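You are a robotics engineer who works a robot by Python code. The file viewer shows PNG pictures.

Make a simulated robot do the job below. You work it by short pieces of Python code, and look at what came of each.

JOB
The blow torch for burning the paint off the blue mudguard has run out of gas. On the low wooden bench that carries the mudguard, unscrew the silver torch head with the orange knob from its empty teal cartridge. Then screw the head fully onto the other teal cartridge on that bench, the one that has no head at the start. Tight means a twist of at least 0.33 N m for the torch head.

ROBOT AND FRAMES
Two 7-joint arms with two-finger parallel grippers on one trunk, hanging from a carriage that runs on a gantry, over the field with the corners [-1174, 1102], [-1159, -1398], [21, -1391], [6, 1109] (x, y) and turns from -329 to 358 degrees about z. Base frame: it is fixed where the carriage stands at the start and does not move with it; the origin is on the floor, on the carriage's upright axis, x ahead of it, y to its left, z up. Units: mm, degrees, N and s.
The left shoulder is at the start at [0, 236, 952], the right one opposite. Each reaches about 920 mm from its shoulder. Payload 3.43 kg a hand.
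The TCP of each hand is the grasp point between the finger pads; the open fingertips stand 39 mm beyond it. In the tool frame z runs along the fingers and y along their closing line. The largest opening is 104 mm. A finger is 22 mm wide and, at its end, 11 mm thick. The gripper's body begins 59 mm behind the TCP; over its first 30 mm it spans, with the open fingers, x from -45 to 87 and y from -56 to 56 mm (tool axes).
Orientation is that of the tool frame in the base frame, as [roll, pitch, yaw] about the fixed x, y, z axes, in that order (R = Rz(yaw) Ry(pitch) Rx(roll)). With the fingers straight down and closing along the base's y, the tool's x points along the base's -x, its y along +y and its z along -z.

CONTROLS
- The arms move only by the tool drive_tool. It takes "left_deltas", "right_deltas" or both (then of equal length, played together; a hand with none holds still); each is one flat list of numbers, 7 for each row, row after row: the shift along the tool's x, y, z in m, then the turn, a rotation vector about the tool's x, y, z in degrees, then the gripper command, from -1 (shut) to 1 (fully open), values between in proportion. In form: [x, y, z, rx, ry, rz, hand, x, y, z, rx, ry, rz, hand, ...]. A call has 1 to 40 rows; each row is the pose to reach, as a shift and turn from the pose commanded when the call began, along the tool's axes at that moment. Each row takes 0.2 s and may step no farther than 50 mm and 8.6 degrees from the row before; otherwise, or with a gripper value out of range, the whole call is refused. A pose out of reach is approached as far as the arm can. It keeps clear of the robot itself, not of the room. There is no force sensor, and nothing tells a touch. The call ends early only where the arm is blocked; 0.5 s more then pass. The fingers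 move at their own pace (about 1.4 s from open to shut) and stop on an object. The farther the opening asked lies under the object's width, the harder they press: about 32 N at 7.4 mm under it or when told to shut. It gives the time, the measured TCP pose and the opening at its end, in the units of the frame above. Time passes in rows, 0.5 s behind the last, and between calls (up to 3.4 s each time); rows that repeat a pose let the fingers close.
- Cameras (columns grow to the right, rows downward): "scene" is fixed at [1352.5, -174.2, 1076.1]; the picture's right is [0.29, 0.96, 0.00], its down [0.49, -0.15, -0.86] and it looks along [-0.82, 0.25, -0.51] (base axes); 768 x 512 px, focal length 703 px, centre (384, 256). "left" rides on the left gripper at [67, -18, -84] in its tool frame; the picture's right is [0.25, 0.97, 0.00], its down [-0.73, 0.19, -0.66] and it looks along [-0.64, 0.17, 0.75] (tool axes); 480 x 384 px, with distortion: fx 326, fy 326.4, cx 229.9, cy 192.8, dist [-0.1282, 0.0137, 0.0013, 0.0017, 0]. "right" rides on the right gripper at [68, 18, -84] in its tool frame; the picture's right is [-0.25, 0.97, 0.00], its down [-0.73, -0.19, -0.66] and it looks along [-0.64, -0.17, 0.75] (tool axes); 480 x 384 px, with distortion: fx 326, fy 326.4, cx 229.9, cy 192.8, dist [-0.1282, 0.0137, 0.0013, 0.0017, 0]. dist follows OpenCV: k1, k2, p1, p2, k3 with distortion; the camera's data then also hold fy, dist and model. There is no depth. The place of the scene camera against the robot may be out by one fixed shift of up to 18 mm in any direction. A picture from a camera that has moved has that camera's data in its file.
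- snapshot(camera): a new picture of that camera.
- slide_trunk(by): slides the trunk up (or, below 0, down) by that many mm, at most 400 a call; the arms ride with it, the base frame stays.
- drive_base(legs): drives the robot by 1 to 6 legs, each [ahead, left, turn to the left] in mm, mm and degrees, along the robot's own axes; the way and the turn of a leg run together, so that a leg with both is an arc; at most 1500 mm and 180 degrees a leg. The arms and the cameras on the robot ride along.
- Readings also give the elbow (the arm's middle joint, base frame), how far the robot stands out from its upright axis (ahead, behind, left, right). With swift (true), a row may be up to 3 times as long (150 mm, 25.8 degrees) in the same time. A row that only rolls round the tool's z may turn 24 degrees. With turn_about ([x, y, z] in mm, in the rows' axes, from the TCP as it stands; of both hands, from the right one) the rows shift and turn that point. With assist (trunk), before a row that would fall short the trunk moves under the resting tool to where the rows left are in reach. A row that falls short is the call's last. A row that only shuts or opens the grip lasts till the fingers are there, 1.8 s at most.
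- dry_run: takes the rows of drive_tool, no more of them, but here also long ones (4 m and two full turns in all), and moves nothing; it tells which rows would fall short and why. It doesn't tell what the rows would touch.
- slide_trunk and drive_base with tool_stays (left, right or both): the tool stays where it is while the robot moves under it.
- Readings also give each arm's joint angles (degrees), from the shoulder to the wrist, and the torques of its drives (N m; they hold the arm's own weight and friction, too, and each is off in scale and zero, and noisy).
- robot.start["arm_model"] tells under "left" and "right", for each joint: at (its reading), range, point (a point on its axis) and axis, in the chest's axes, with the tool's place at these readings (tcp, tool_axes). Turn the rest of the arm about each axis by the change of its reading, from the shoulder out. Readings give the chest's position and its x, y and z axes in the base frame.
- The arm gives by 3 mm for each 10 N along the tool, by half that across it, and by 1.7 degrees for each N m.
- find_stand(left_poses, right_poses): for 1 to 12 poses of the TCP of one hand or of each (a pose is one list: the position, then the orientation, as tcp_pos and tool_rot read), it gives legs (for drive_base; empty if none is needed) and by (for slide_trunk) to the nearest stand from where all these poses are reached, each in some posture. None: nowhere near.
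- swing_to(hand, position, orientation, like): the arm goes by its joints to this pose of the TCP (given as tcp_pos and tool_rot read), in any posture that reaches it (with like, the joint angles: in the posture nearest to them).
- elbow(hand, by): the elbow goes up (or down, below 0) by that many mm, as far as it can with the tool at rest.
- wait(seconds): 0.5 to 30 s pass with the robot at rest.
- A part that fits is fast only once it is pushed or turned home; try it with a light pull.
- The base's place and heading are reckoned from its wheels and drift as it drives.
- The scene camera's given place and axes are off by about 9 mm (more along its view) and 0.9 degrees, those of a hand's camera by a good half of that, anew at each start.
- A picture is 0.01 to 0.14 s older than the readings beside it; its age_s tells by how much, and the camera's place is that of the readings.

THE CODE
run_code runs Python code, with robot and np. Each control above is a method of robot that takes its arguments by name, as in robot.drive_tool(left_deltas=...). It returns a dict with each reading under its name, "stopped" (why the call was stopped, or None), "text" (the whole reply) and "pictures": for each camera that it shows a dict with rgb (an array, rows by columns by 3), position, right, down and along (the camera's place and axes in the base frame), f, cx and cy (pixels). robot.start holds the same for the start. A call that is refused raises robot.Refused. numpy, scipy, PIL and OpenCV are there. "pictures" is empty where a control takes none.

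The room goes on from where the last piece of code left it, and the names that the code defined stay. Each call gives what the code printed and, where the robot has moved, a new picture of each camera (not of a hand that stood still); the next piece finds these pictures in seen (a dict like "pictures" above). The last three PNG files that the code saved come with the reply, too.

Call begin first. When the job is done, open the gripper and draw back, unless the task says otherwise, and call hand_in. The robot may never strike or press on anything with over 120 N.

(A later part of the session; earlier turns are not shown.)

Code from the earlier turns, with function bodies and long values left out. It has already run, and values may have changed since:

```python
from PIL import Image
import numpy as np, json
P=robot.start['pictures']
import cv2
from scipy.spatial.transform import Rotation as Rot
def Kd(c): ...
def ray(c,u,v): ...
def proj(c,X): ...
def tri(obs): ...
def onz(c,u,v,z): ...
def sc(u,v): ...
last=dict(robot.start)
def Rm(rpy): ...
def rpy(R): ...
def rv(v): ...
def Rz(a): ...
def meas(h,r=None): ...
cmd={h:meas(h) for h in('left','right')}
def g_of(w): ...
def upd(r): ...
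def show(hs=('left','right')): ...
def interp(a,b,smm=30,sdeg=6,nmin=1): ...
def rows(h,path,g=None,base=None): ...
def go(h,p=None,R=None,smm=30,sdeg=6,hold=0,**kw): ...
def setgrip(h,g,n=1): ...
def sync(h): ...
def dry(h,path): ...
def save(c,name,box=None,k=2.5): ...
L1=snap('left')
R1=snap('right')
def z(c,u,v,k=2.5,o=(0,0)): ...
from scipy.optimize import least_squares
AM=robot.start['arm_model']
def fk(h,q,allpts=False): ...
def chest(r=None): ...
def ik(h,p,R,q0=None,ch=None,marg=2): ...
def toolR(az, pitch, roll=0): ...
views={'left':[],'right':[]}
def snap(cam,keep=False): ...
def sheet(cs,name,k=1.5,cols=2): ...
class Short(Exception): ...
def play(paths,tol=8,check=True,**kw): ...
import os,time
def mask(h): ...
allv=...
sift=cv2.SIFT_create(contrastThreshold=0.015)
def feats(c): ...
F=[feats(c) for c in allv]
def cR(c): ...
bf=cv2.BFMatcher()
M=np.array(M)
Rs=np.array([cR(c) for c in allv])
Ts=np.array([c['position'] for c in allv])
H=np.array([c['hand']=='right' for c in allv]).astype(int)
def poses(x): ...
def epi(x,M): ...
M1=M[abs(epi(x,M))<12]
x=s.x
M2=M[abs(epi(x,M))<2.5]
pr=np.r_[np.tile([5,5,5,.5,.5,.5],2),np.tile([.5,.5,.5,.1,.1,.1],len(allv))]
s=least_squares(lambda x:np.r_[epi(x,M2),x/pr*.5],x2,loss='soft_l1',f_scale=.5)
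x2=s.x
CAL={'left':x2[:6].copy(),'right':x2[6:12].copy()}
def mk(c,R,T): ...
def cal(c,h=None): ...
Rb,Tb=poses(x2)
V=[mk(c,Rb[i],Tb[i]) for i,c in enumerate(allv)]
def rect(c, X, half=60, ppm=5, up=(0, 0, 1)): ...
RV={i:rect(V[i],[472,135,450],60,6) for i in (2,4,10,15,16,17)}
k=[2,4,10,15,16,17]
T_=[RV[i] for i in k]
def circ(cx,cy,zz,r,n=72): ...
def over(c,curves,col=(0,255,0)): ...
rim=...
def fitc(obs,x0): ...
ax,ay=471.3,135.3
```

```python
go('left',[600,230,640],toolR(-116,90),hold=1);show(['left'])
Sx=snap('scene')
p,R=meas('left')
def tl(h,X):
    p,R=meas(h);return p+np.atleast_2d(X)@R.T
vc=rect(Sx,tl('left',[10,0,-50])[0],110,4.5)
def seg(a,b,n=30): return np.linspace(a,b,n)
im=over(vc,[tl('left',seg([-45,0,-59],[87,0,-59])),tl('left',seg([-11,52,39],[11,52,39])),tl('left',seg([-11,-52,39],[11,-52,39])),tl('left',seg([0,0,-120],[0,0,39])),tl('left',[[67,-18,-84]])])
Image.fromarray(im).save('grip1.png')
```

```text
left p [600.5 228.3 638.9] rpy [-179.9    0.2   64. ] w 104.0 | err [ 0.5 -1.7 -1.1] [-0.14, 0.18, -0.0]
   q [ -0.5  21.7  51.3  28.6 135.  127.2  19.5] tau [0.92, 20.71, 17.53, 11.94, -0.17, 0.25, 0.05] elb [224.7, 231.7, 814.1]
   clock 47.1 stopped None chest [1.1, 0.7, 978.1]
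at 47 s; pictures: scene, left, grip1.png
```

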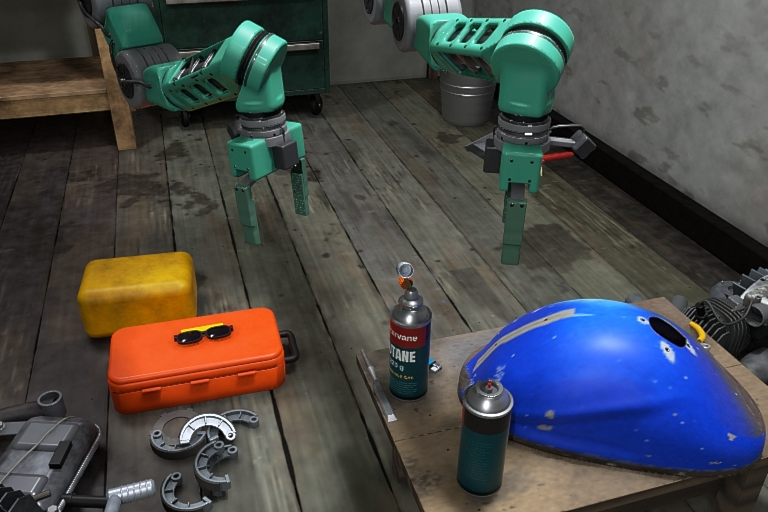

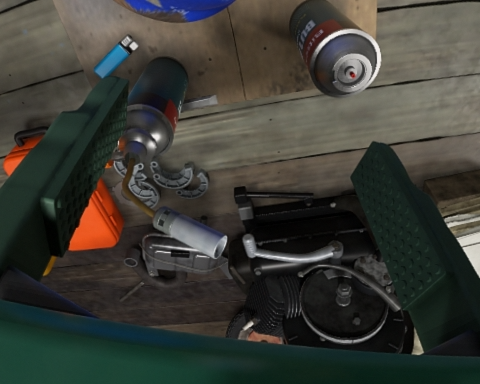

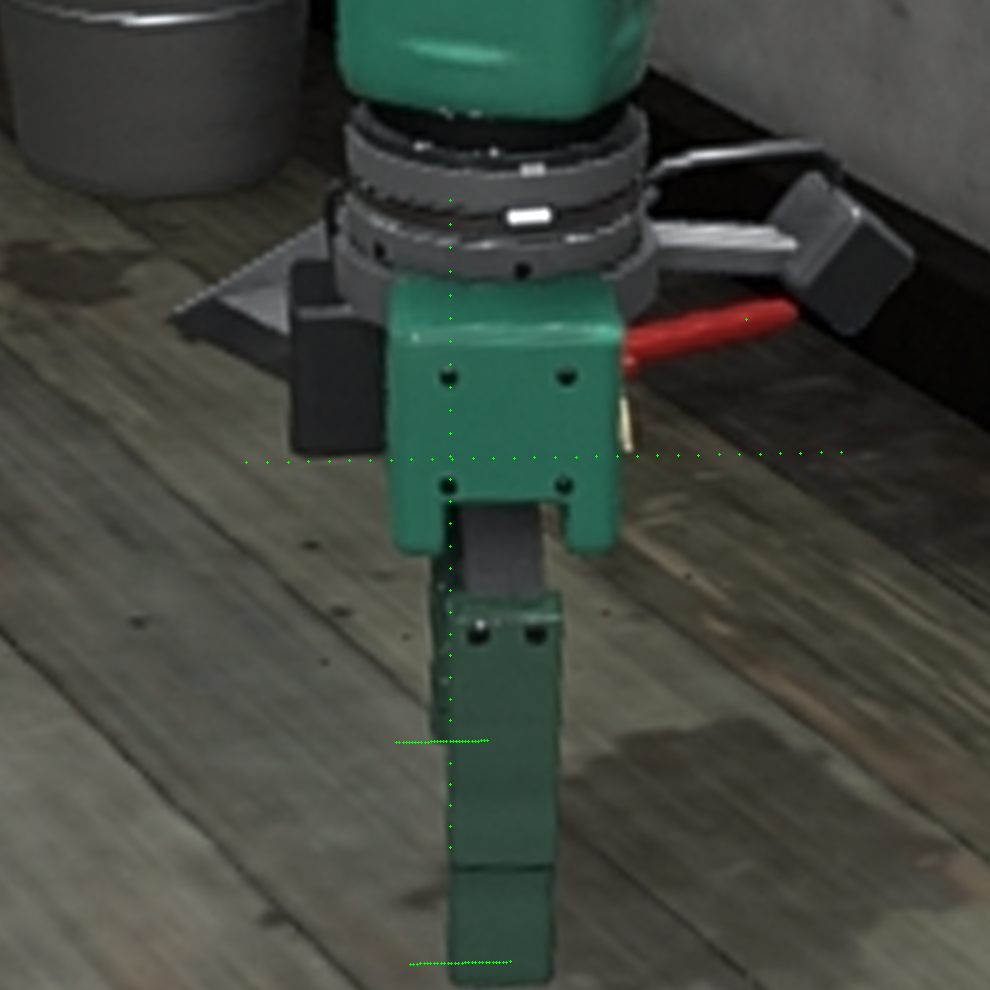

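```python
A=np.array([470.8,135.7])
rng=np.random.default_rng(0)
def iksols(h,p,R,ch,n=8):
    cp,cRm=ch;pl_=cRm.T@(np.array(p,float)-cp);Rl=cRm.T@R
    rg=np.array(AM[h]['range']);mid=rg.mean(1);hw=(rg[:,1]-rg[:,0])/2;out=[]
    for t in range(n):
        q0=np.r_[np.degrees(np.arctan2(pl_[1]-(236 if h=='left' else -236),pl_[0]))*(1 if h=='left' else -1),10,30,50,rng.uniform(-150,150,3)]
        def f(q):
            a,b=fk(h,q);return np.r_[a-pl_,300*cv2.Rodrigues(b@Rl.T)[0].ravel(),1.0*((q-mid)/hw)**3]
        s=least_squares(f,q0,bounds=(rg[:,0],rg[:,1]),max_nfev=50)
        if np.linalg.norm(s.fun[:6])<1 and not any(np.abs(s.x-o).max()<15 for o in out): out.append(s.x)
    return out
def margin(h,q):
    rg=np.array(AM[h]['range']);return np.minimum(q-rg[:,0],rg[:,1]-q).min()
t0=time.time()
ch=(np.array([0,0,850.]),np.eye(3))
for az in (35,55,75):
  for pit in (10,25,40):
    for roll in (0,180):
        so=iksols('right',[*A,320],toolR(az,pit,roll),ch,6)
        print(az,pit,roll,[(np.round(q).astype(int).tolist(),round(margin('right',q))) for q in so])
print(time.time()-t0)
```

```text
35 10 0 [([-40, 3, 0, 66, 21, 14, -26], 26), ([-40, 2, 1, 66, -152, -14, 161], 11), ([-40, -9, 28, 46, 14, 18, -22], 44)]
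35 10 180 [([-40, 0, 6, 62, -153, -15, -18], 11), ([-40, -4, 14, 57, 18, 16, 156], 16)]
35 25 0 [([-40, -12, 32, 54, -24, -11, 31], 52), ([-40, -19, 53, 35, -49, -7, 54], 33), ([-40, -20, 62, 24, 94, 5, -94], 22)]
35 25 180 [([-40, -20, 58, 29, -66, -6, -109], 27), ([-40, -9, 22, 62, -20, -13, -152], 20), ([-40, -15, 38, 49, -28, -10, -145], 27), ([-40, -20, 60, 27, 104, 5, 75], 25)]
35 40 0 [([-40, -11, 35, 56, 2, -35, 18], 54), ([-40, -18, 58, 33, -1, -28, 18], 31), ([-40, -3, 16, 70, 4, -39, 18], 42)]
35 40 180 [([-40, -1, 13, 72, 164, 39, -2], 0), ([-40, -8, 29, 61, 164, 37, -1], 0)]
55 10 0 [([-30, -4, 22, 47, -72, 33, 48], 45), ([-30, -1, 14, 54, 122, -32, -113], 40)]
55 10 180 [([-30, 6, -2, 64, -77, 31, -126], 24), ([-30, -5, 26, 44, 126, -33, 63], 38), ([-30, 3, 4, 61, 120, -31, 69], 30), ([-30, -3, 20, 50, -73, 32, -131], 41)]
55 25 0 [([-31, -8, 26, 56, 71, -29, -65], 52)]
55 25 180 [([-31, -6, 22, 59, 70, -29, 116], 48), ([-31, -16, 69, 8, 101, -26, 80], 6), ([-31, -14, 46, 38, 80, -27, 104], 36)]
55 40 0 [([-32, -8, 33, 55, 41, -42, -29], 53), ([-32, -13, 49, 41, -157, 38, 127], 7)]
55 40 180 [([-32, -16, 60, 29, -153, 35, -56], 11), ([-32, -9, 35, 54, 41, -42, 150], 22)]
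75 10 0 [([-22, 17, -4, 52, 113, -61, -97], 22), ([-22, 12, 8, 44, -99, 61, 49], 34)]
75 10 180 [([-22, 9, 16, 38, -99, 62, -133], 36), ([-22, 12, 8, 44, 114, -61, 82], 34), ([-22, 21, -11, 57, 112, -61, 84], 15), ([-22, 7, 40, 8, 122, -64, 70], 6)]
75 25 0 [([-24, 5, 17, 52, 86, -57, -75], 43), ([-24, -2, 39, 32, -120, 55, 69], 30)]
75 25 180 [([-24, -3, 48, 21, 92, -54, 94], 19), ([-24, 3, 22, 48, 86, -56, 104], 46)]
75 40 0 [([-26, 2, 26, 51, 63, -61, -53], 49), ([-26, -5, 51, 27, -144, 56, 89], 20)]
75 40 180 [([-26, -3, 43, 36, 65, -58, 122], 34), ([-26, -2, 39, 39, -147, 58, -88], 17), ([-26, 13, 1, 69, -152, 63, -84], 12)]
9.988821029663086
at 47 s; pictures: none, as the robot has not moved
```

```python
Lx=cal(snap('left'));V.append(Lx)
RB={i:rect(V[i],[694,173,425],45,8) for i in (7,9,10,16,19,21)}
sheet(list(RB.values()),'canB.png',1,3)
def ortho(c,zz,x0=300,x1=820,y0=20,y1=420,k=1.6):
    X,Y=np.meshgrid(np.arange(x0,x1,1/k),np.arange(y1,y0,-1/k))
    W=np.stack([X,Y,np.full_like(X,zz)],-1)-c['position']
    Yc=W@np.stack([c['right'],c['down'],c['along']],1);xx=Yc[...,0]/Yc[...,2];yy=Yc[...,1]/Yc[...,2]
    K,kk=Kd(c);r2=xx*xx+yy*yy;s_=1+kk[0]*r2+kk[1]*r2*r2
    im=cv2.remap(c['rgb'],(K[0,0]*xx*s_+K[0,2]).astype('f4'),(K[1,1]*yy*s_+K[1,2]).astype('f4'),cv2.INTER_CUBIC)
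    for gx in range(x0,x1,50):
        for gy in range(50,y1,50):
            u,v=int((gx-x0)*k),int((y1-gy)*k);cv2.circle(im,(u,v),2,(255,255,0),-1)
            if gx%100==0 and gy%100==0: cv2.putText(im,f'{gx},{gy}',(u+3,v-3),0,.4,(255,255,0),1)
    return im
sheet([ortho(V[i],243) for i in (7,16,14,0)],'map.png',1,2)
```

```text
at 47 s; pictures: map.png
```

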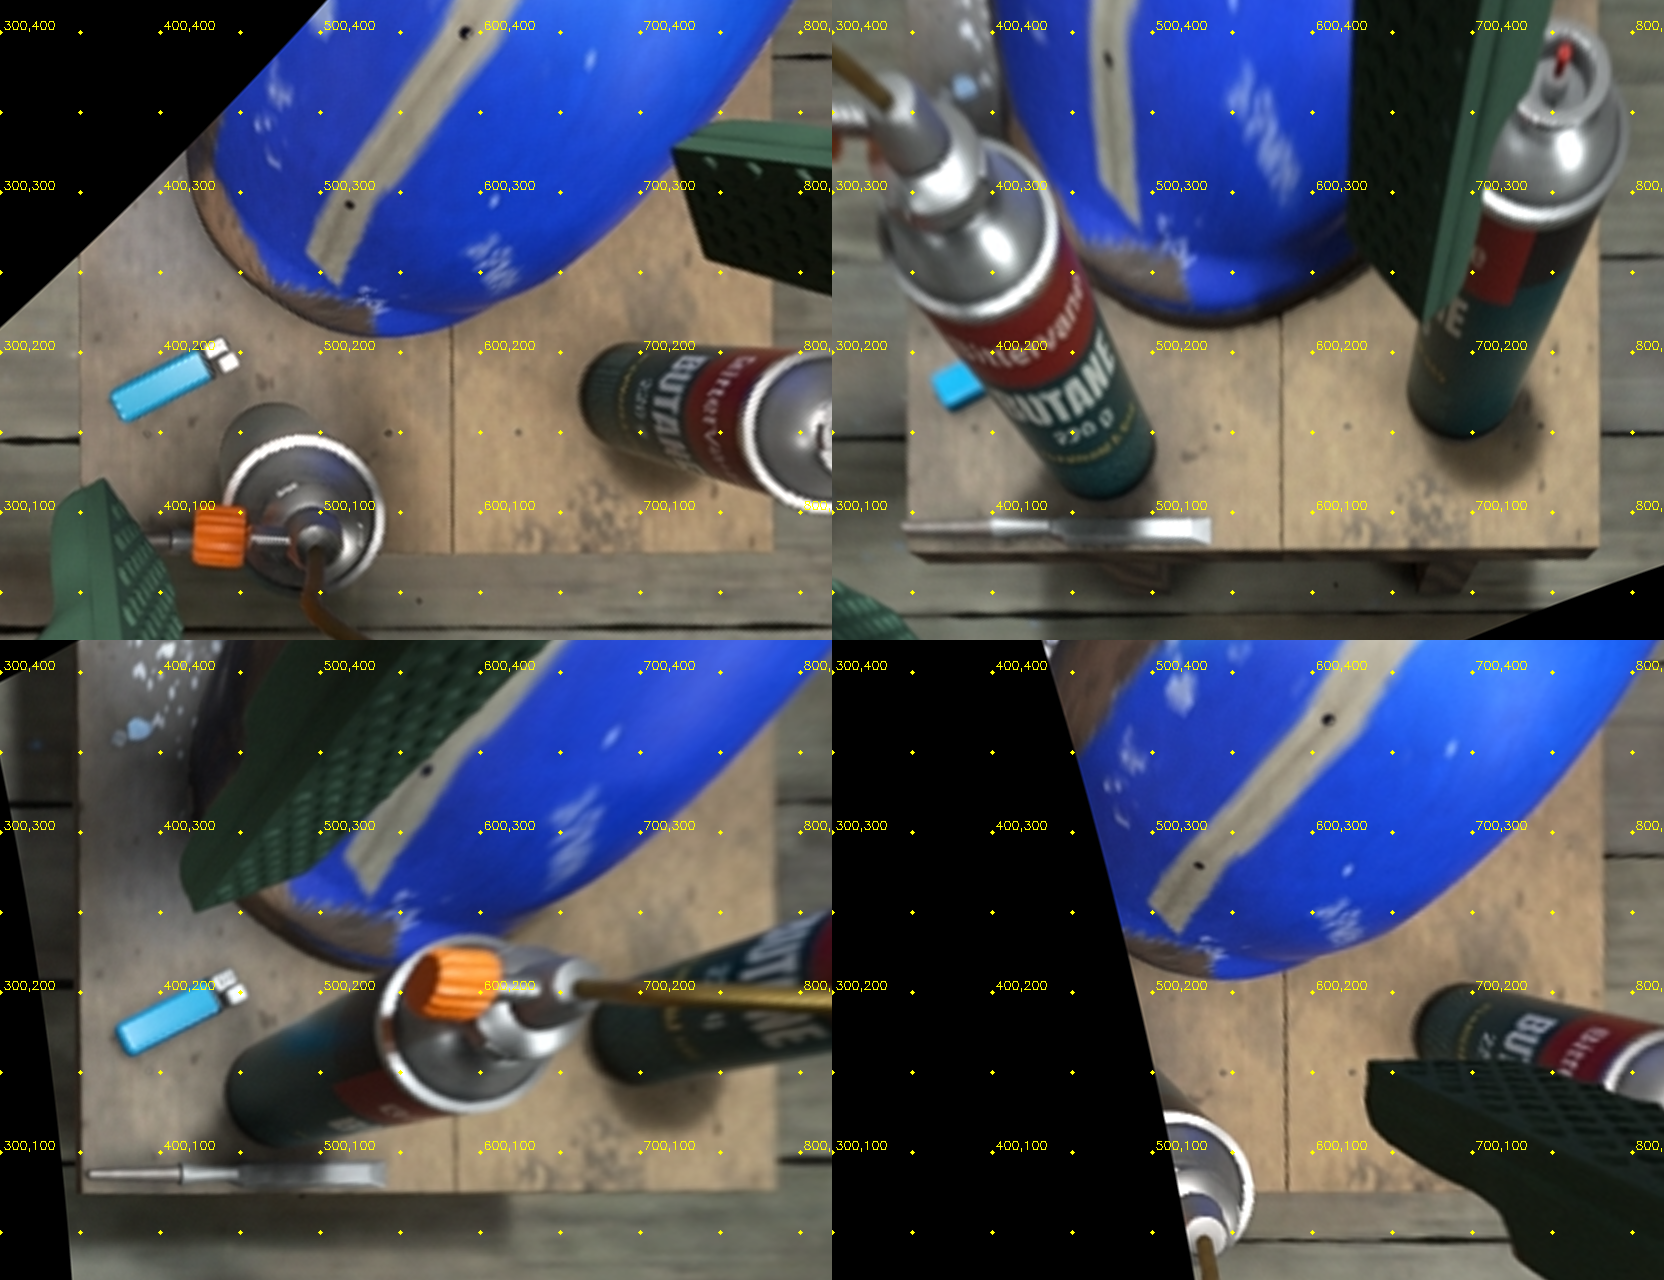

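View /workdir/runs/start0/canB.png

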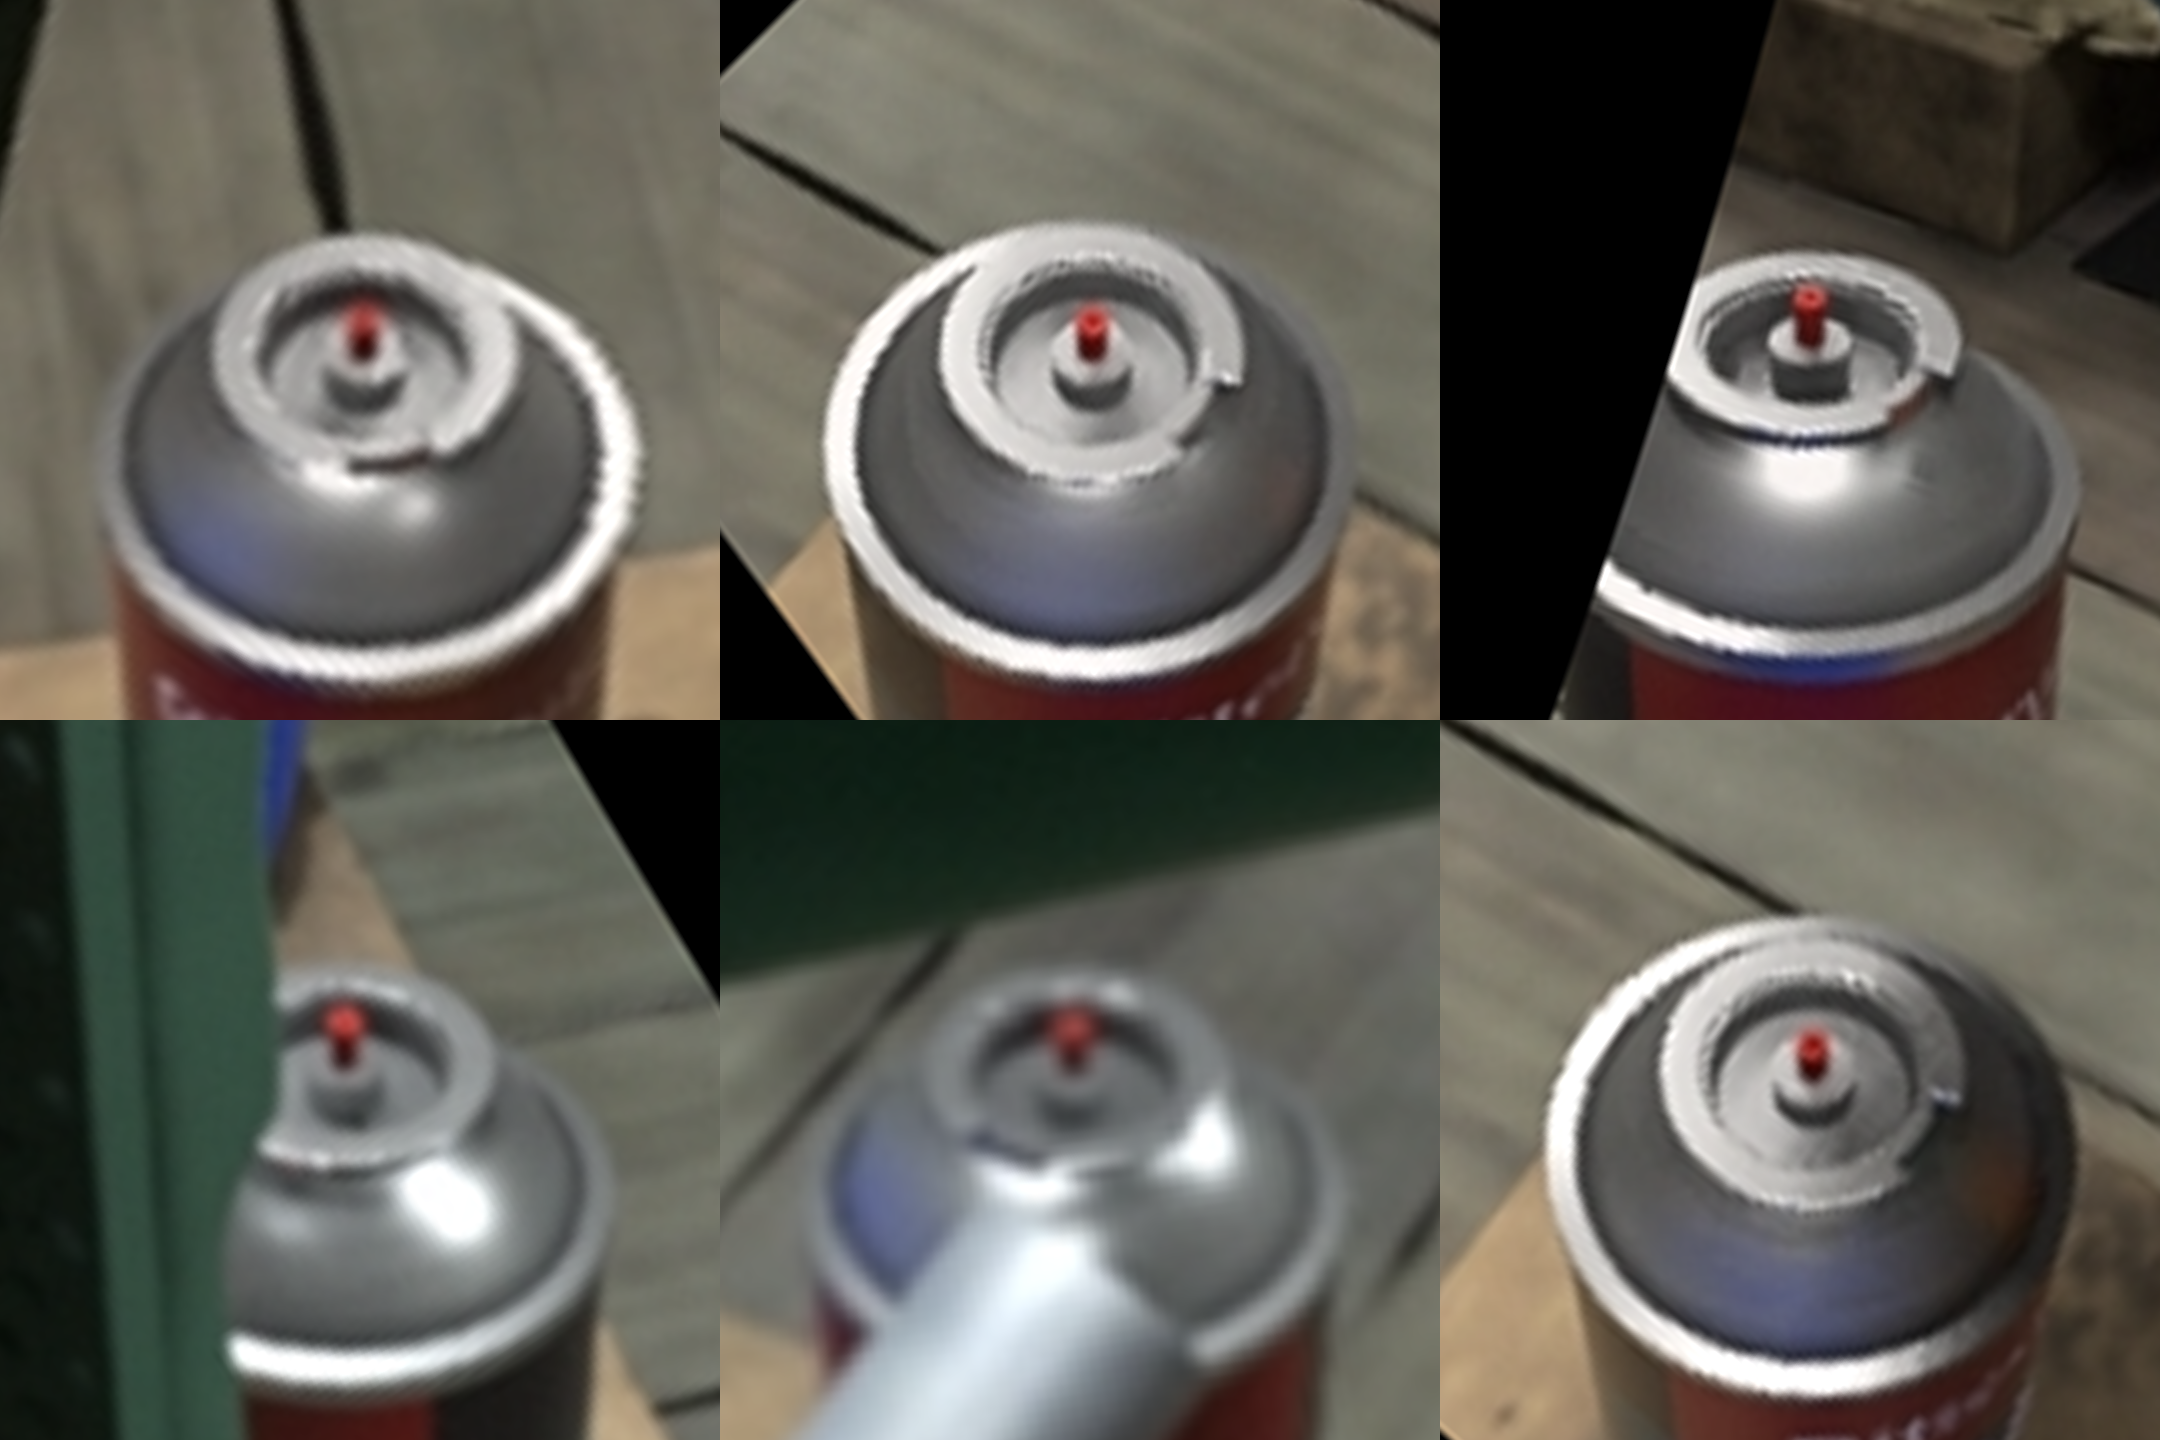

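```python
TB=list(RB.values())
Bs,e=tri([(c,*p) for c,p in zip(TB,[(364,318),(373,322),(371,296),(345,300),(353,305),(373,328)])]);print('B stem top',Bs,e)
fl={0:[(213,350),(365,232),(518,350),(260,445)],1:[(222,345),(370,222),(525,345),(365,485),(260,440)],2:[(375,252),(522,340),(370,432),(250,385)],5:[(220,350),(370,218),(526,345),(370,490)]}
print('flange',fitc([(TB[i],*p) for i in fl for p in fl[i]],[694,173,428,19]))
RN={i:rect(V[i],[530,104,534],55,6) for i in (1,7,9,10,13,15,19,6,11)}
sheet(list(RN.values()),'noz.png',1,3)
```

```text
B stem top [692.1 173.  435.5] [0.2 0.2 0.1 0.1 0.1 0.1]
flange (array([692. , 172.9, 429.4,  18.9]), np.float64(0.38835279557617286))
at 47 s; pictures: noz.png
```

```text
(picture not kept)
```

View /workdir/runs/start0/noz.png

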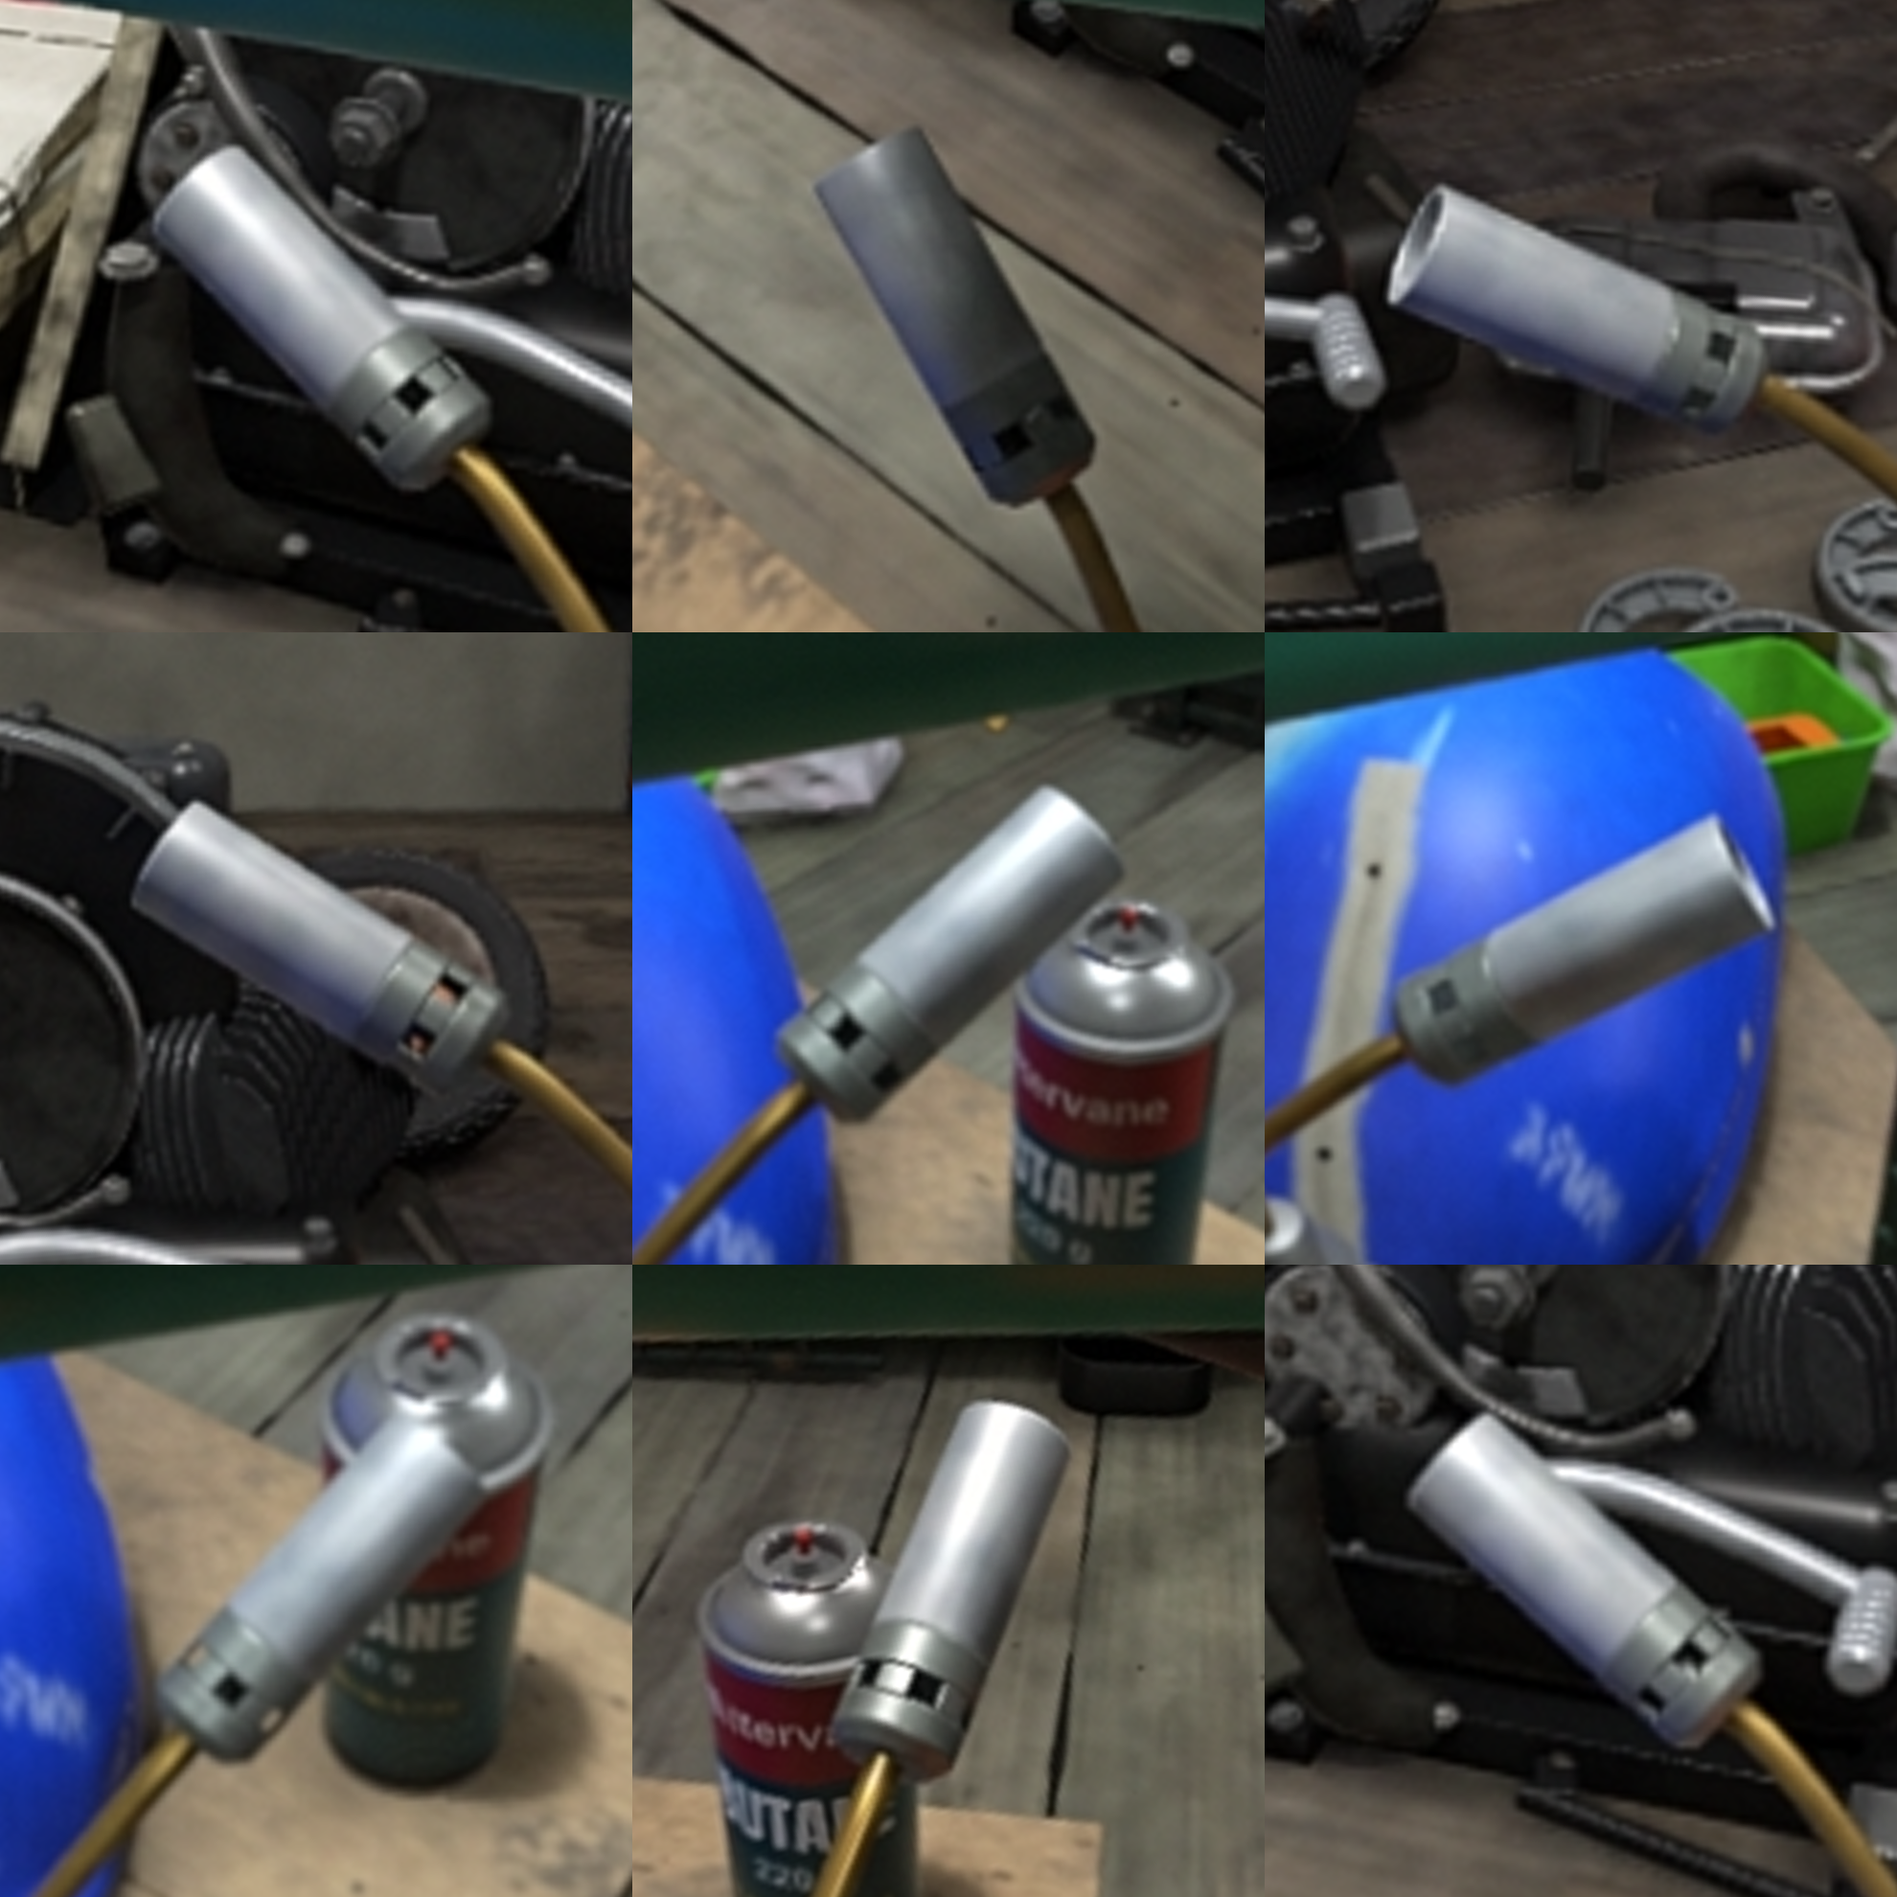

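```python
TN=list(RN.values());kk=660/644
tip,e=tri([(TN[i],p[0]*kk,p[1]*kk) for i,p in {0:(200,191),1:(237.5,160),2:(156,246.5),3:(167.5,221),4:(458.5,199.5),5:(488,243),8:(186,194.5)}.items()]);print(tip,e)
nb,e=tri([(TN[i],p[0]*kk,p[1]*kk) for i,p in {0:(463,465),1:(431,500),2:(502,397),3:(497,428),4:(178,464),5:(144,418),8:(472,457)}.items()]);print(nb,e)
nd=(tip-nb)/np.linalg.norm(tip-nb);naz=np.degrees(np.arctan2(nd[1],nd[0]));print(nd*100,naz,np.degrees(np.arcsin(nd[2])),np.linalg.norm(tip-nb))
B=np.array([692.05,172.95])
# grip point: on the plain sleeve
gp=nb+nd*36;print('gp',gp,np.hypot(*(gp[:2]-A)))
G0=gp-np.r_[A,0]
def hp(C,ang,flip=0,dz=0,up=22):
    # left TCP pose for head on axis C, turned by ang (CCW) from its start; flip=0: camera on the nozzle-tip side
    return np.r_[C,0]+Rz(ang)@G0+[0,0,up+dz],toolR(naz+ang+180+180*flip,90)
print(hp(A,0)[0],hp(A,0)[1].round(2))
def track(h,poses,ch,q0):
    q=np.array(q0,float);out=[]
    rg=np.array(AM[h]['range']);mid=rg.mean(1);hw=(rg[:,1]-rg[:,0])/2;cp,cRm=ch
    for p,R in poses:
        pl_=cRm.T@(p-cp);Rl=cRm.T@R
        def f(q):
            a,b=fk(h,q);return np.r_[a-pl_,300*cv2.Rodrigues(b@Rl.T)[0].ravel(),1.0*((q-mid)/hw)**5]
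        s=least_squares(f,np.clip(q,rg[:,0]+.01,rg[:,1]-.01),bounds=(rg[:,0],rg[:,1]),max_nfev=40);q=s.x
        out.append((q.copy(),np.linalg.norm(s.fun[:6])))
    return out
ch=(np.array([0,0,860.]),np.eye(3))
for C in (A,np.array([590,135.])):
  for flip in (0,1):
    print(C,flip)
    for a in range(-180,180,45):
        p,R=hp(C,a,flip);yaw=(naz+a+180+180*flip+60+180)%360-180
        q,e=track('left',[(p,R)],ch,[-10,0,70,50,130,135,np.clip(60+yaw,-170,170)])[0]
        print('  ',a,np.round(q),round(e,1))
```

```text
[556.6  96.  549.5] [0.4 0.6 0.3 0.3 0.2 0.6 0.6]
[500.2 111.  516.9] [0.9 0.7 1.5 0.5 1.  1.1 1. ]
[ 84.4 -22.4  48.8] -14.89404900440117 29.20510483214008 66.89585228854125
gp [530.5 102.9 534.5] 68.12242449727927
[530.5 102.9 556.5] [[ 1.  -0.3 -0. ]
 [-0.3 -1.  -0. ]
 [ 0.   0.  -1. ]]
[470.8 135.7] 0
   -180 [ -9. -33.  83.  65. 116. 152. 110.] 0.0
   -135 [-16. -29.  78.  67. 113. 156. 160.] 0.0
   -90 [-12. -13.  62.  69. 104. 164. 172.] 126.7
   -45 [-19.  -5.  74.  41. 124. 142. -97.] 0.0
   0 [-14.   5.  64.  40. 125. 142. -56.] 0.0
   45 [ -9.   4.  65.  41. 124. 143. -17.] 0.0
   90 [ -5.  -8.  74.  45. 122. 145.  22.] 0.0
   135 [ -4. -24.  82.  55. 119. 149.  64.] 0.0
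[470.8 135.7] 1
   -180 [ -9. -34.  83.  65. 116. 152. -69.] 0.0
   -135 [-16. -32.  83.  63. 117. 152. -17.] 0.0
   -90 [-20. -20.  81.  52. 120. 147.  35.] 0.0
   -45 [-19.  -5.  73.  42. 124. 143.  83.] 0.0
   0 [-14.   6.  63.  41. 124. 143. 123.] 0.0
   45 [ -9.   7.  57.  49. 120. 148. 159.] 0.0
   90 [ -2.   2.  49.  67. 104. 164. 172.] 60.0
   135 [  -4.  -24.   82.   55.  119.  149. -116.] 0.0
[590. 135.] 0
   -180 [ -7.   2.  67.  42. 124. 143. 116.] 0.0
   -135 [-13.   6.  56.  51. 119. 150. 162.] 0.0
   -90 [-12.  44. -13.  87. 102. 164. 172.] 114.4
   -45 [-15.  34.  39.  30. 132. 131. -92.] 0.0
   0 [-12.  48.  27.  24. 137. 124. -46.] 0.0
   45 [ -7.  47.  26.  28. 136. 125.  -7.] 0.0
   90 [ -4.  31.  43.  30. 132. 132.  31.] 0.0
   135 [ -4.  14.  56.  39. 126. 140.  69.] 0.0
[590. 135.] 1
   -180 [ -7.   2.  67.  42. 124. 143. -64.] 0.0
   -135 [-13.   2.  67.  41. 124. 142. -13.] 0.0
   -90 [-16.  16.  54.  38. 127. 139.  38.] 0.0
   -45 [-15.  34.  39.  31. 132. 131.  88.] 0.0
   0 [-12.  48.  26.  26. 136. 124. 133.] 0.0
   45 [ -7.  53.   7.  45. 132. 132. 169.] 0.0
   90 [ -2.  52. -13.  77. 104. 164. 172.] 65.2
   135 [  -4.   14.   56.   39.  126.  140. -111.] 0.0
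at 47 s; pictures: none, as the robot has not moved
```

```python
gp=nb+nd*35;G0=gp-np.r_[A,0]
def rp(C,az,pit=25,zc=330,back=0,dz=0):
    R=toolR(az,pit,0);d=np.array([np.cos(np.radians(az)),np.sin(np.radians(az)),0])
    return np.r_[C,zc+dz]-18*R[:,2]-back*d,R
play({'left':interp(cmd['left'],(np.array([540,250,660.]),toolR(-150,90))),'right':interp(cmd['right'],(np.array([400,-250,600.]),toolR(20,90)))})
show()
pR,RR=rp(A,60,back=260,dz=190);print(pR)
ch=chest()
print(iksols('right',pR,RR,ch,10))
print(iksols('right',*rp(A,60),(np.array([0,0,880.]),np.eye(3)),8))
```

```text
left p [541.8 249.6 659.6] rpy [179.8   0.   29.9] w 104.0 | err [ 1.8 -0.4 -0.4] [-0.17, -0.1, -0.1]
   q [  1.6   1.2  72.5  32.3 130.2 134.5 -21.7] tau [0.43, 17.52, 16.33, 11.16, -0.36, 0.36, 0.08] elb [168.8, 240.5, 808.1]
right p [ 398.  -248.6  596.3] rpy [ 179.9    0.3 -160.1] w 104.3 | err [-2.   1.4 -3.7] [0.2, -0.25, -0.1]
   q [  1.9 -28.2  56.4  83.1 123.1 144.2 101.1] tau [-0.05, 9.48, 12.77, 10.79, 0.09, -0.08, 0.16] elb [30.9, -234.8, 709.9]
   clock 49.1 stopped None chest [1.3, 0.7, 978.1]
[ 332.6 -103.6  527.6]
[array([  8.9, -36.2,   9.3, 112.2,  88.4, -81.6, -61.9]), array([  8.9, -47.8,  30.6,  99.8,  88.8, -80.2, -65. ]), array([   8.9,  -59.6,   51.8,   86.1, -134.5,   78.1,   65.8]), array([   8.9,  -39.3,   15.1,  108.9, -138.1,   81.3,   71. ])]
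[array([ -27.4,   -8.7,   28.1,   52.5, -118. ,   36. ,   87.3]), array([-27.4,  -8.2,  26.8,  53.7,  80.1, -36.2, -73.7])]
at 49 s; pictures: scene, right, left
```

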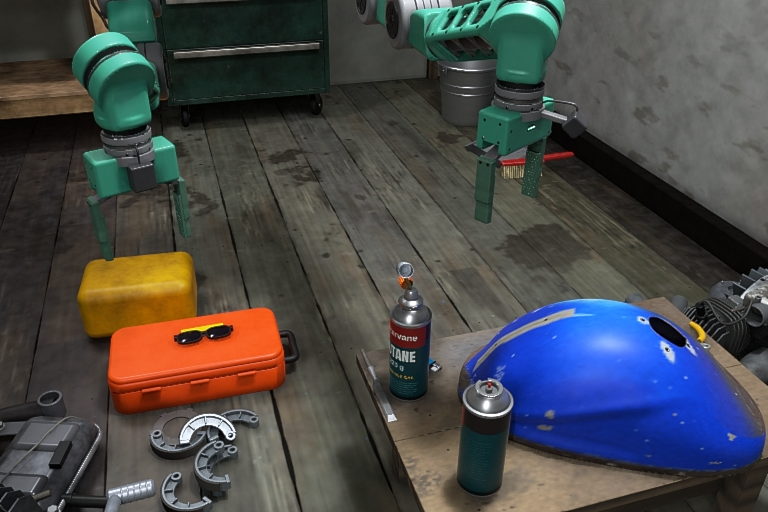

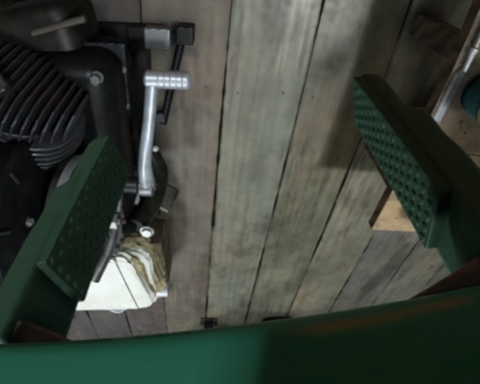

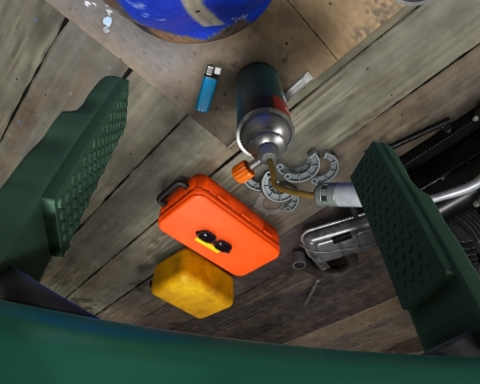

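```python
pS=np.array([400,-170,530.]);RS=toolR(60,25,0)
q1,e=ik('right',pS,RS,[5,-30,25,85,88,-70,-62]);print(q1,e)
q0=np.array(last['right_joint angles']);cp,cRm=chest()
pts=np.array([cRm@fk('right',q0+(q1-q0)*t)[0]+cp for t in np.linspace(0,1,9)]);print(pts)
if pts[:,1].max()<-80 and pts[:,2].min()>450:
    try:
        r=upd(robot.swing_to(hand='right',position=pS.tolist(),orientation=rpy(RS).tolist(),like=q1.tolist()));print(r['text'])
        cmd['right']=(pS,RS);show()
    except robot.Refused as e: print('refused',e)
```

```text
[ 18.9 -31.7  28.8  90.   93.4 -94.2 -59.7] 9.857578708110115e-05
[[ 399.9 -247.5  598.2]
 [ 436.8 -349.   595.3]
 [ 478.1 -417.5  628.8]
 [ 518.7 -437.8  675.9]
 [ 550.1 -408.9  711. ]
 [ 561.7 -344.3  714.2]
 [ 543.  -266.6  678.4]
 [ 488.2 -201.6  610.8]
 [ 400.  -170.   530. ]]
clock: 55.0
left_tcp_pos: [542.0, 249.3, 659.7]
left_tool_rot: [179.8, 0.0, 30.0]
left_grip_width: 104.0
left_joint angles: [1.6, 0.7, 77.7, 26.6, 131.5, 132.6, -20.3]
left_joint torques: [0.38, 16.86, 16.76, 11.44, -0.25, 0.33, 0.01]
left_elbow: [166.0, 239.8, 809.3]
right_tcp_pos: [400.1, -168.0, 530.9]
right_tool_rot: [-179.4, 65.0, -119.7]
right_grip_width: 104.3
right_joint angles: [18.6, -34.3, 33.6, 88.2, 93.2, -93.8, -59.5]
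right_joint torques: [0.71, 5.87, 9.83, 10.58, 1.41, 0.43, 0.16]
right_elbow: [-53.6, -217.9, 675.1]
trunk travel left (down, up): [-150.0, 490.0]
robot x, y, heading: [3.0, 2.7, 0.0]
stands out: [617.0, 172.0, 326.0, 393.0]
chest position: [0.8, 0.1, 971.3]
chest axes: [[1.0, 0.0, 0.0], [0.0, 1.0, 0.0], [0.0, 0.0, 1.0]]
left p [542.  249.3 659.7] rpy [179.8   0.   30. ] w 104.0 | err [ 2.  -0.7 -0.3] [-0.17, -0.1, 0.0]
   q [  1.6   0.7  77.7  26.6 131.5 132.6 -20.3] tau [0.38, 16.86, 16.76, 11.44, -0.25, 0.33, 0.01] elb [166.0, 239.8, 809.3]
right p [ 400.1 -168.   530.9] rpy [-179.4   65.  -119.7] w 104.3 | err [0.1 2.  0.9] [-0.13, -0.22, -0.24]
   q [ 18.6 -34.3  33.6  88.2  93.2 -93.8 -59.5] tau [0.71, 5.87, 9.83, 10.58, 1.41, 0.43, 0.16] elb [-53.6, -217.9, 675.1]
   clock 55.0 stopped None chest [0.8, 0.1, 971.3]
at 55 s; pictures: scene, right
```

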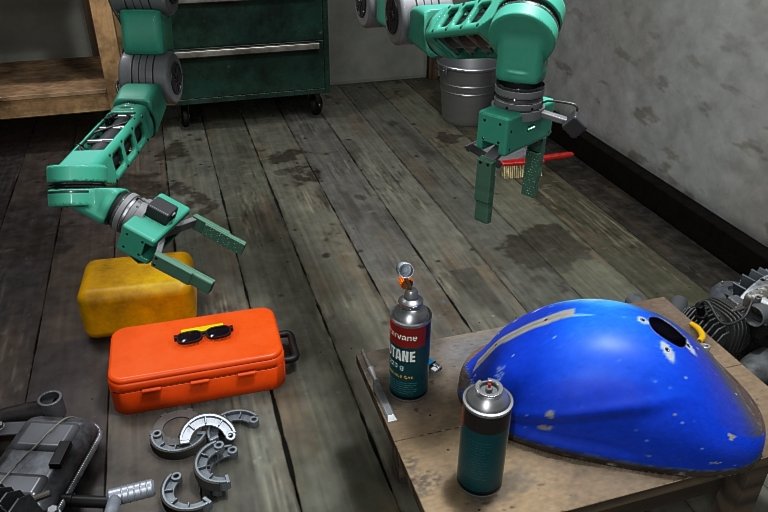

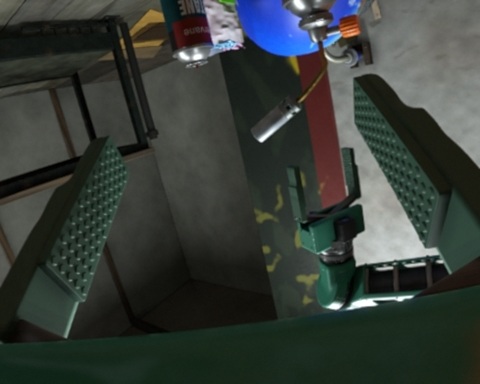

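```python
r=upd(robot.slide_trunk(by=-85));print(r['trunk travel left (down, up)'])
for h in cmd: cmd[h]=(cmd[h][0]+[0,0,-85],cmd[h][1])
show()
go('right',*rp(A,60,back=140,dz=70),hold=1);show(['right'])
Ra=cal(snap('right'));
go('right',*rp(A,60,back=110,dz=0),hold=1);show(['right'])
Rb_=cal(snap('right'))
cv=[circ(*A,407,34.5),circ(*A,429.4,19),circ(*A,455,8.5),circ(*A,330,33)]
sheet([over(rect(Ra,[*A,440],60,6),cv),over(rect(Rb_,[*A,400],60,6),cv)],'r1.png',1)
```

```text
[-59.0, 581.0]
left p [541.9 249.7 574.3] rpy [179.8  -0.1  30. ] w 104.0 | err [ 1.9 -0.3 -0.7] [-0.12, -0.19, -0.0]
   q [  1.6   0.7  77.7  26.7 131.4 132.7 -20.4] tau [0.62, 16.79, 16.38, 11.58, -0.15, 0.24, 0.04] elb [169.8, 237.8, 729.0]
right p [ 401.7 -170.   446.4] rpy [-179.6   65.2 -119.8] w 104.3 | err [1.7 0.  1.4] [0.09, -0.25, -0.16]
   q [ 18.7 -34.1  33.3  88.3  93.2 -93.9 -59.4] tau [0.17, 6.19, 9.52, 10.61, 1.33, 0.58, 0.06] elb [-53.4, -218.1, 591.8]
   clock 56.7 stopped None chest [-0.6, 0.3, 886.5]
right p [393.4  -1.4 407.2] rpy [-179.7   65.1 -119.9] w 104.3 | err [ 0.8 -1.7 -0.4] [0.02, -0.16, -0.17]
   q [-12.8 -33.4  28.7  86.8  78.2 -55.8 -62.8] tau [0.59, 5.23, 9.61, 11.56, 1.13, 0.37, 0.07] elb [-62.7, -248.8, 586.3]
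   clock 58.4 stopped None chest [-0.8, 0.2, 886.4]
right p [408.7  26.  337.2] rpy [-179.7   65.1 -119.9] w 104.3 | err [ 1.1 -0.3 -0.4] [0.02, -0.16, -0.17]
   q [-16.7 -21.9  21.2  73.6  83.9 -47.5 -75.3] tau [0.42, 7.34, 10.0, 11.14, 0.88, 0.27, 0.16] elb [-22.8, -243.3, 572.7]
   clock 59.5 stopped None chest [-0.8, 0.2, 886.4]
at 59 s; pictures: scene, right, left, r1.png
```

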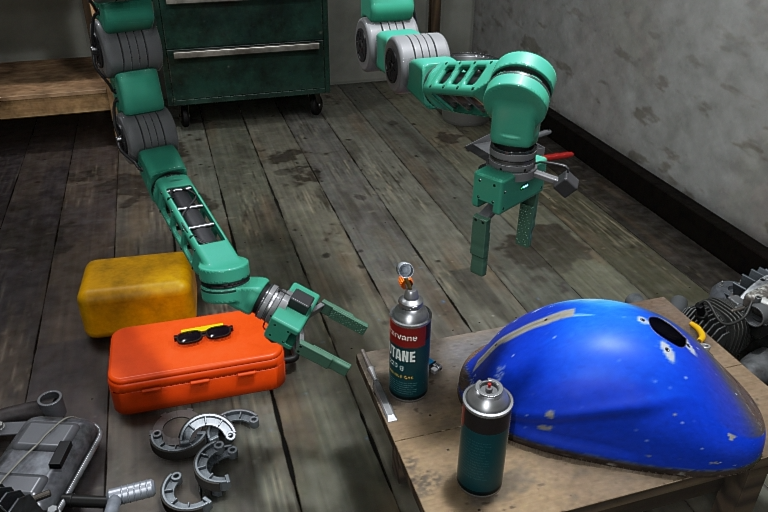

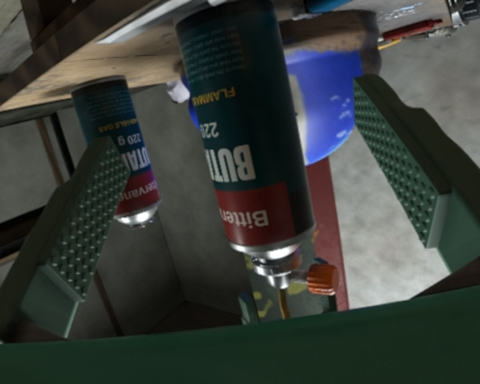

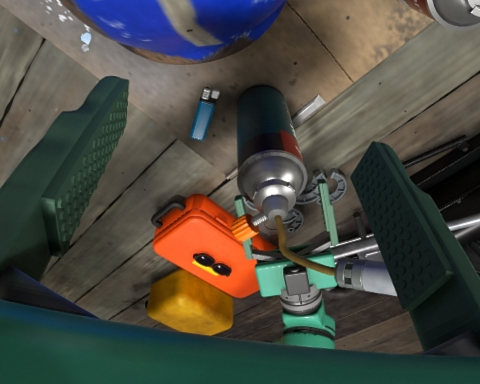

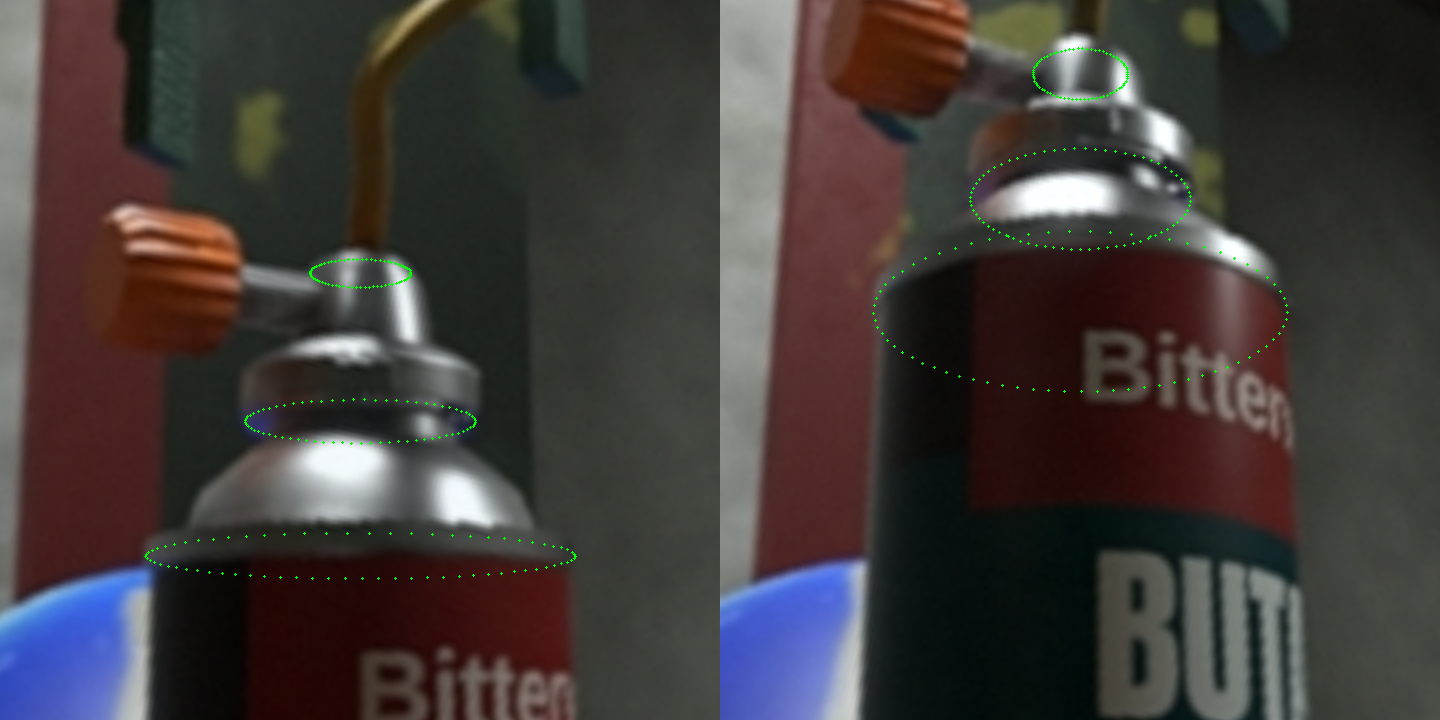

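```python
go('right',*rp(A,60,back=40),smm=20)
go('right',*rp(A,60),smm=10,hold=2);show(['right'])
setgrip('right',g_of(76));show(['right'])
c=cal(snap('right'));cl=cal(snap('left'))
sheet([rect(cl,[*A,370],90,4)],'r2.png',1,1)
```

```text
right p [461.2 121.1 338.3] rpy [-179.7   65.1 -119.9] w 104.3 | err [-1.4 -0.5  0.7] [0.02, -0.16, -0.17]
   q [-27.6  -4.4  18.2  58.8  79.6 -35.8 -73.4] tau [0.58, 12.8, 11.83, 11.2, 0.8, 0.23, 0.12] elb [57.1, -207.5, 576.8]
   clock 62.2 stopped None chest [-1.0, 0.1, 886.4]
right p [462.7 121.5 336.4] rpy [-179.7   65.1 -119.9] w 75.8 | err [ 0.1 -0.1 -1.2] [0.02, -0.16, -0.17]
   q [-27.4  -4.3  18.1  58.7  79.7 -35.9 -73.4] tau [0.17, 13.17, 11.58, 10.87, 0.78, 0.28, 0.11] elb [56.2, -205.7, 575.3]
   clock 63.3 stopped None chest [-0.8, 0.3, 886.4]
at 63 s; pictures: scene, right, r2.png
```

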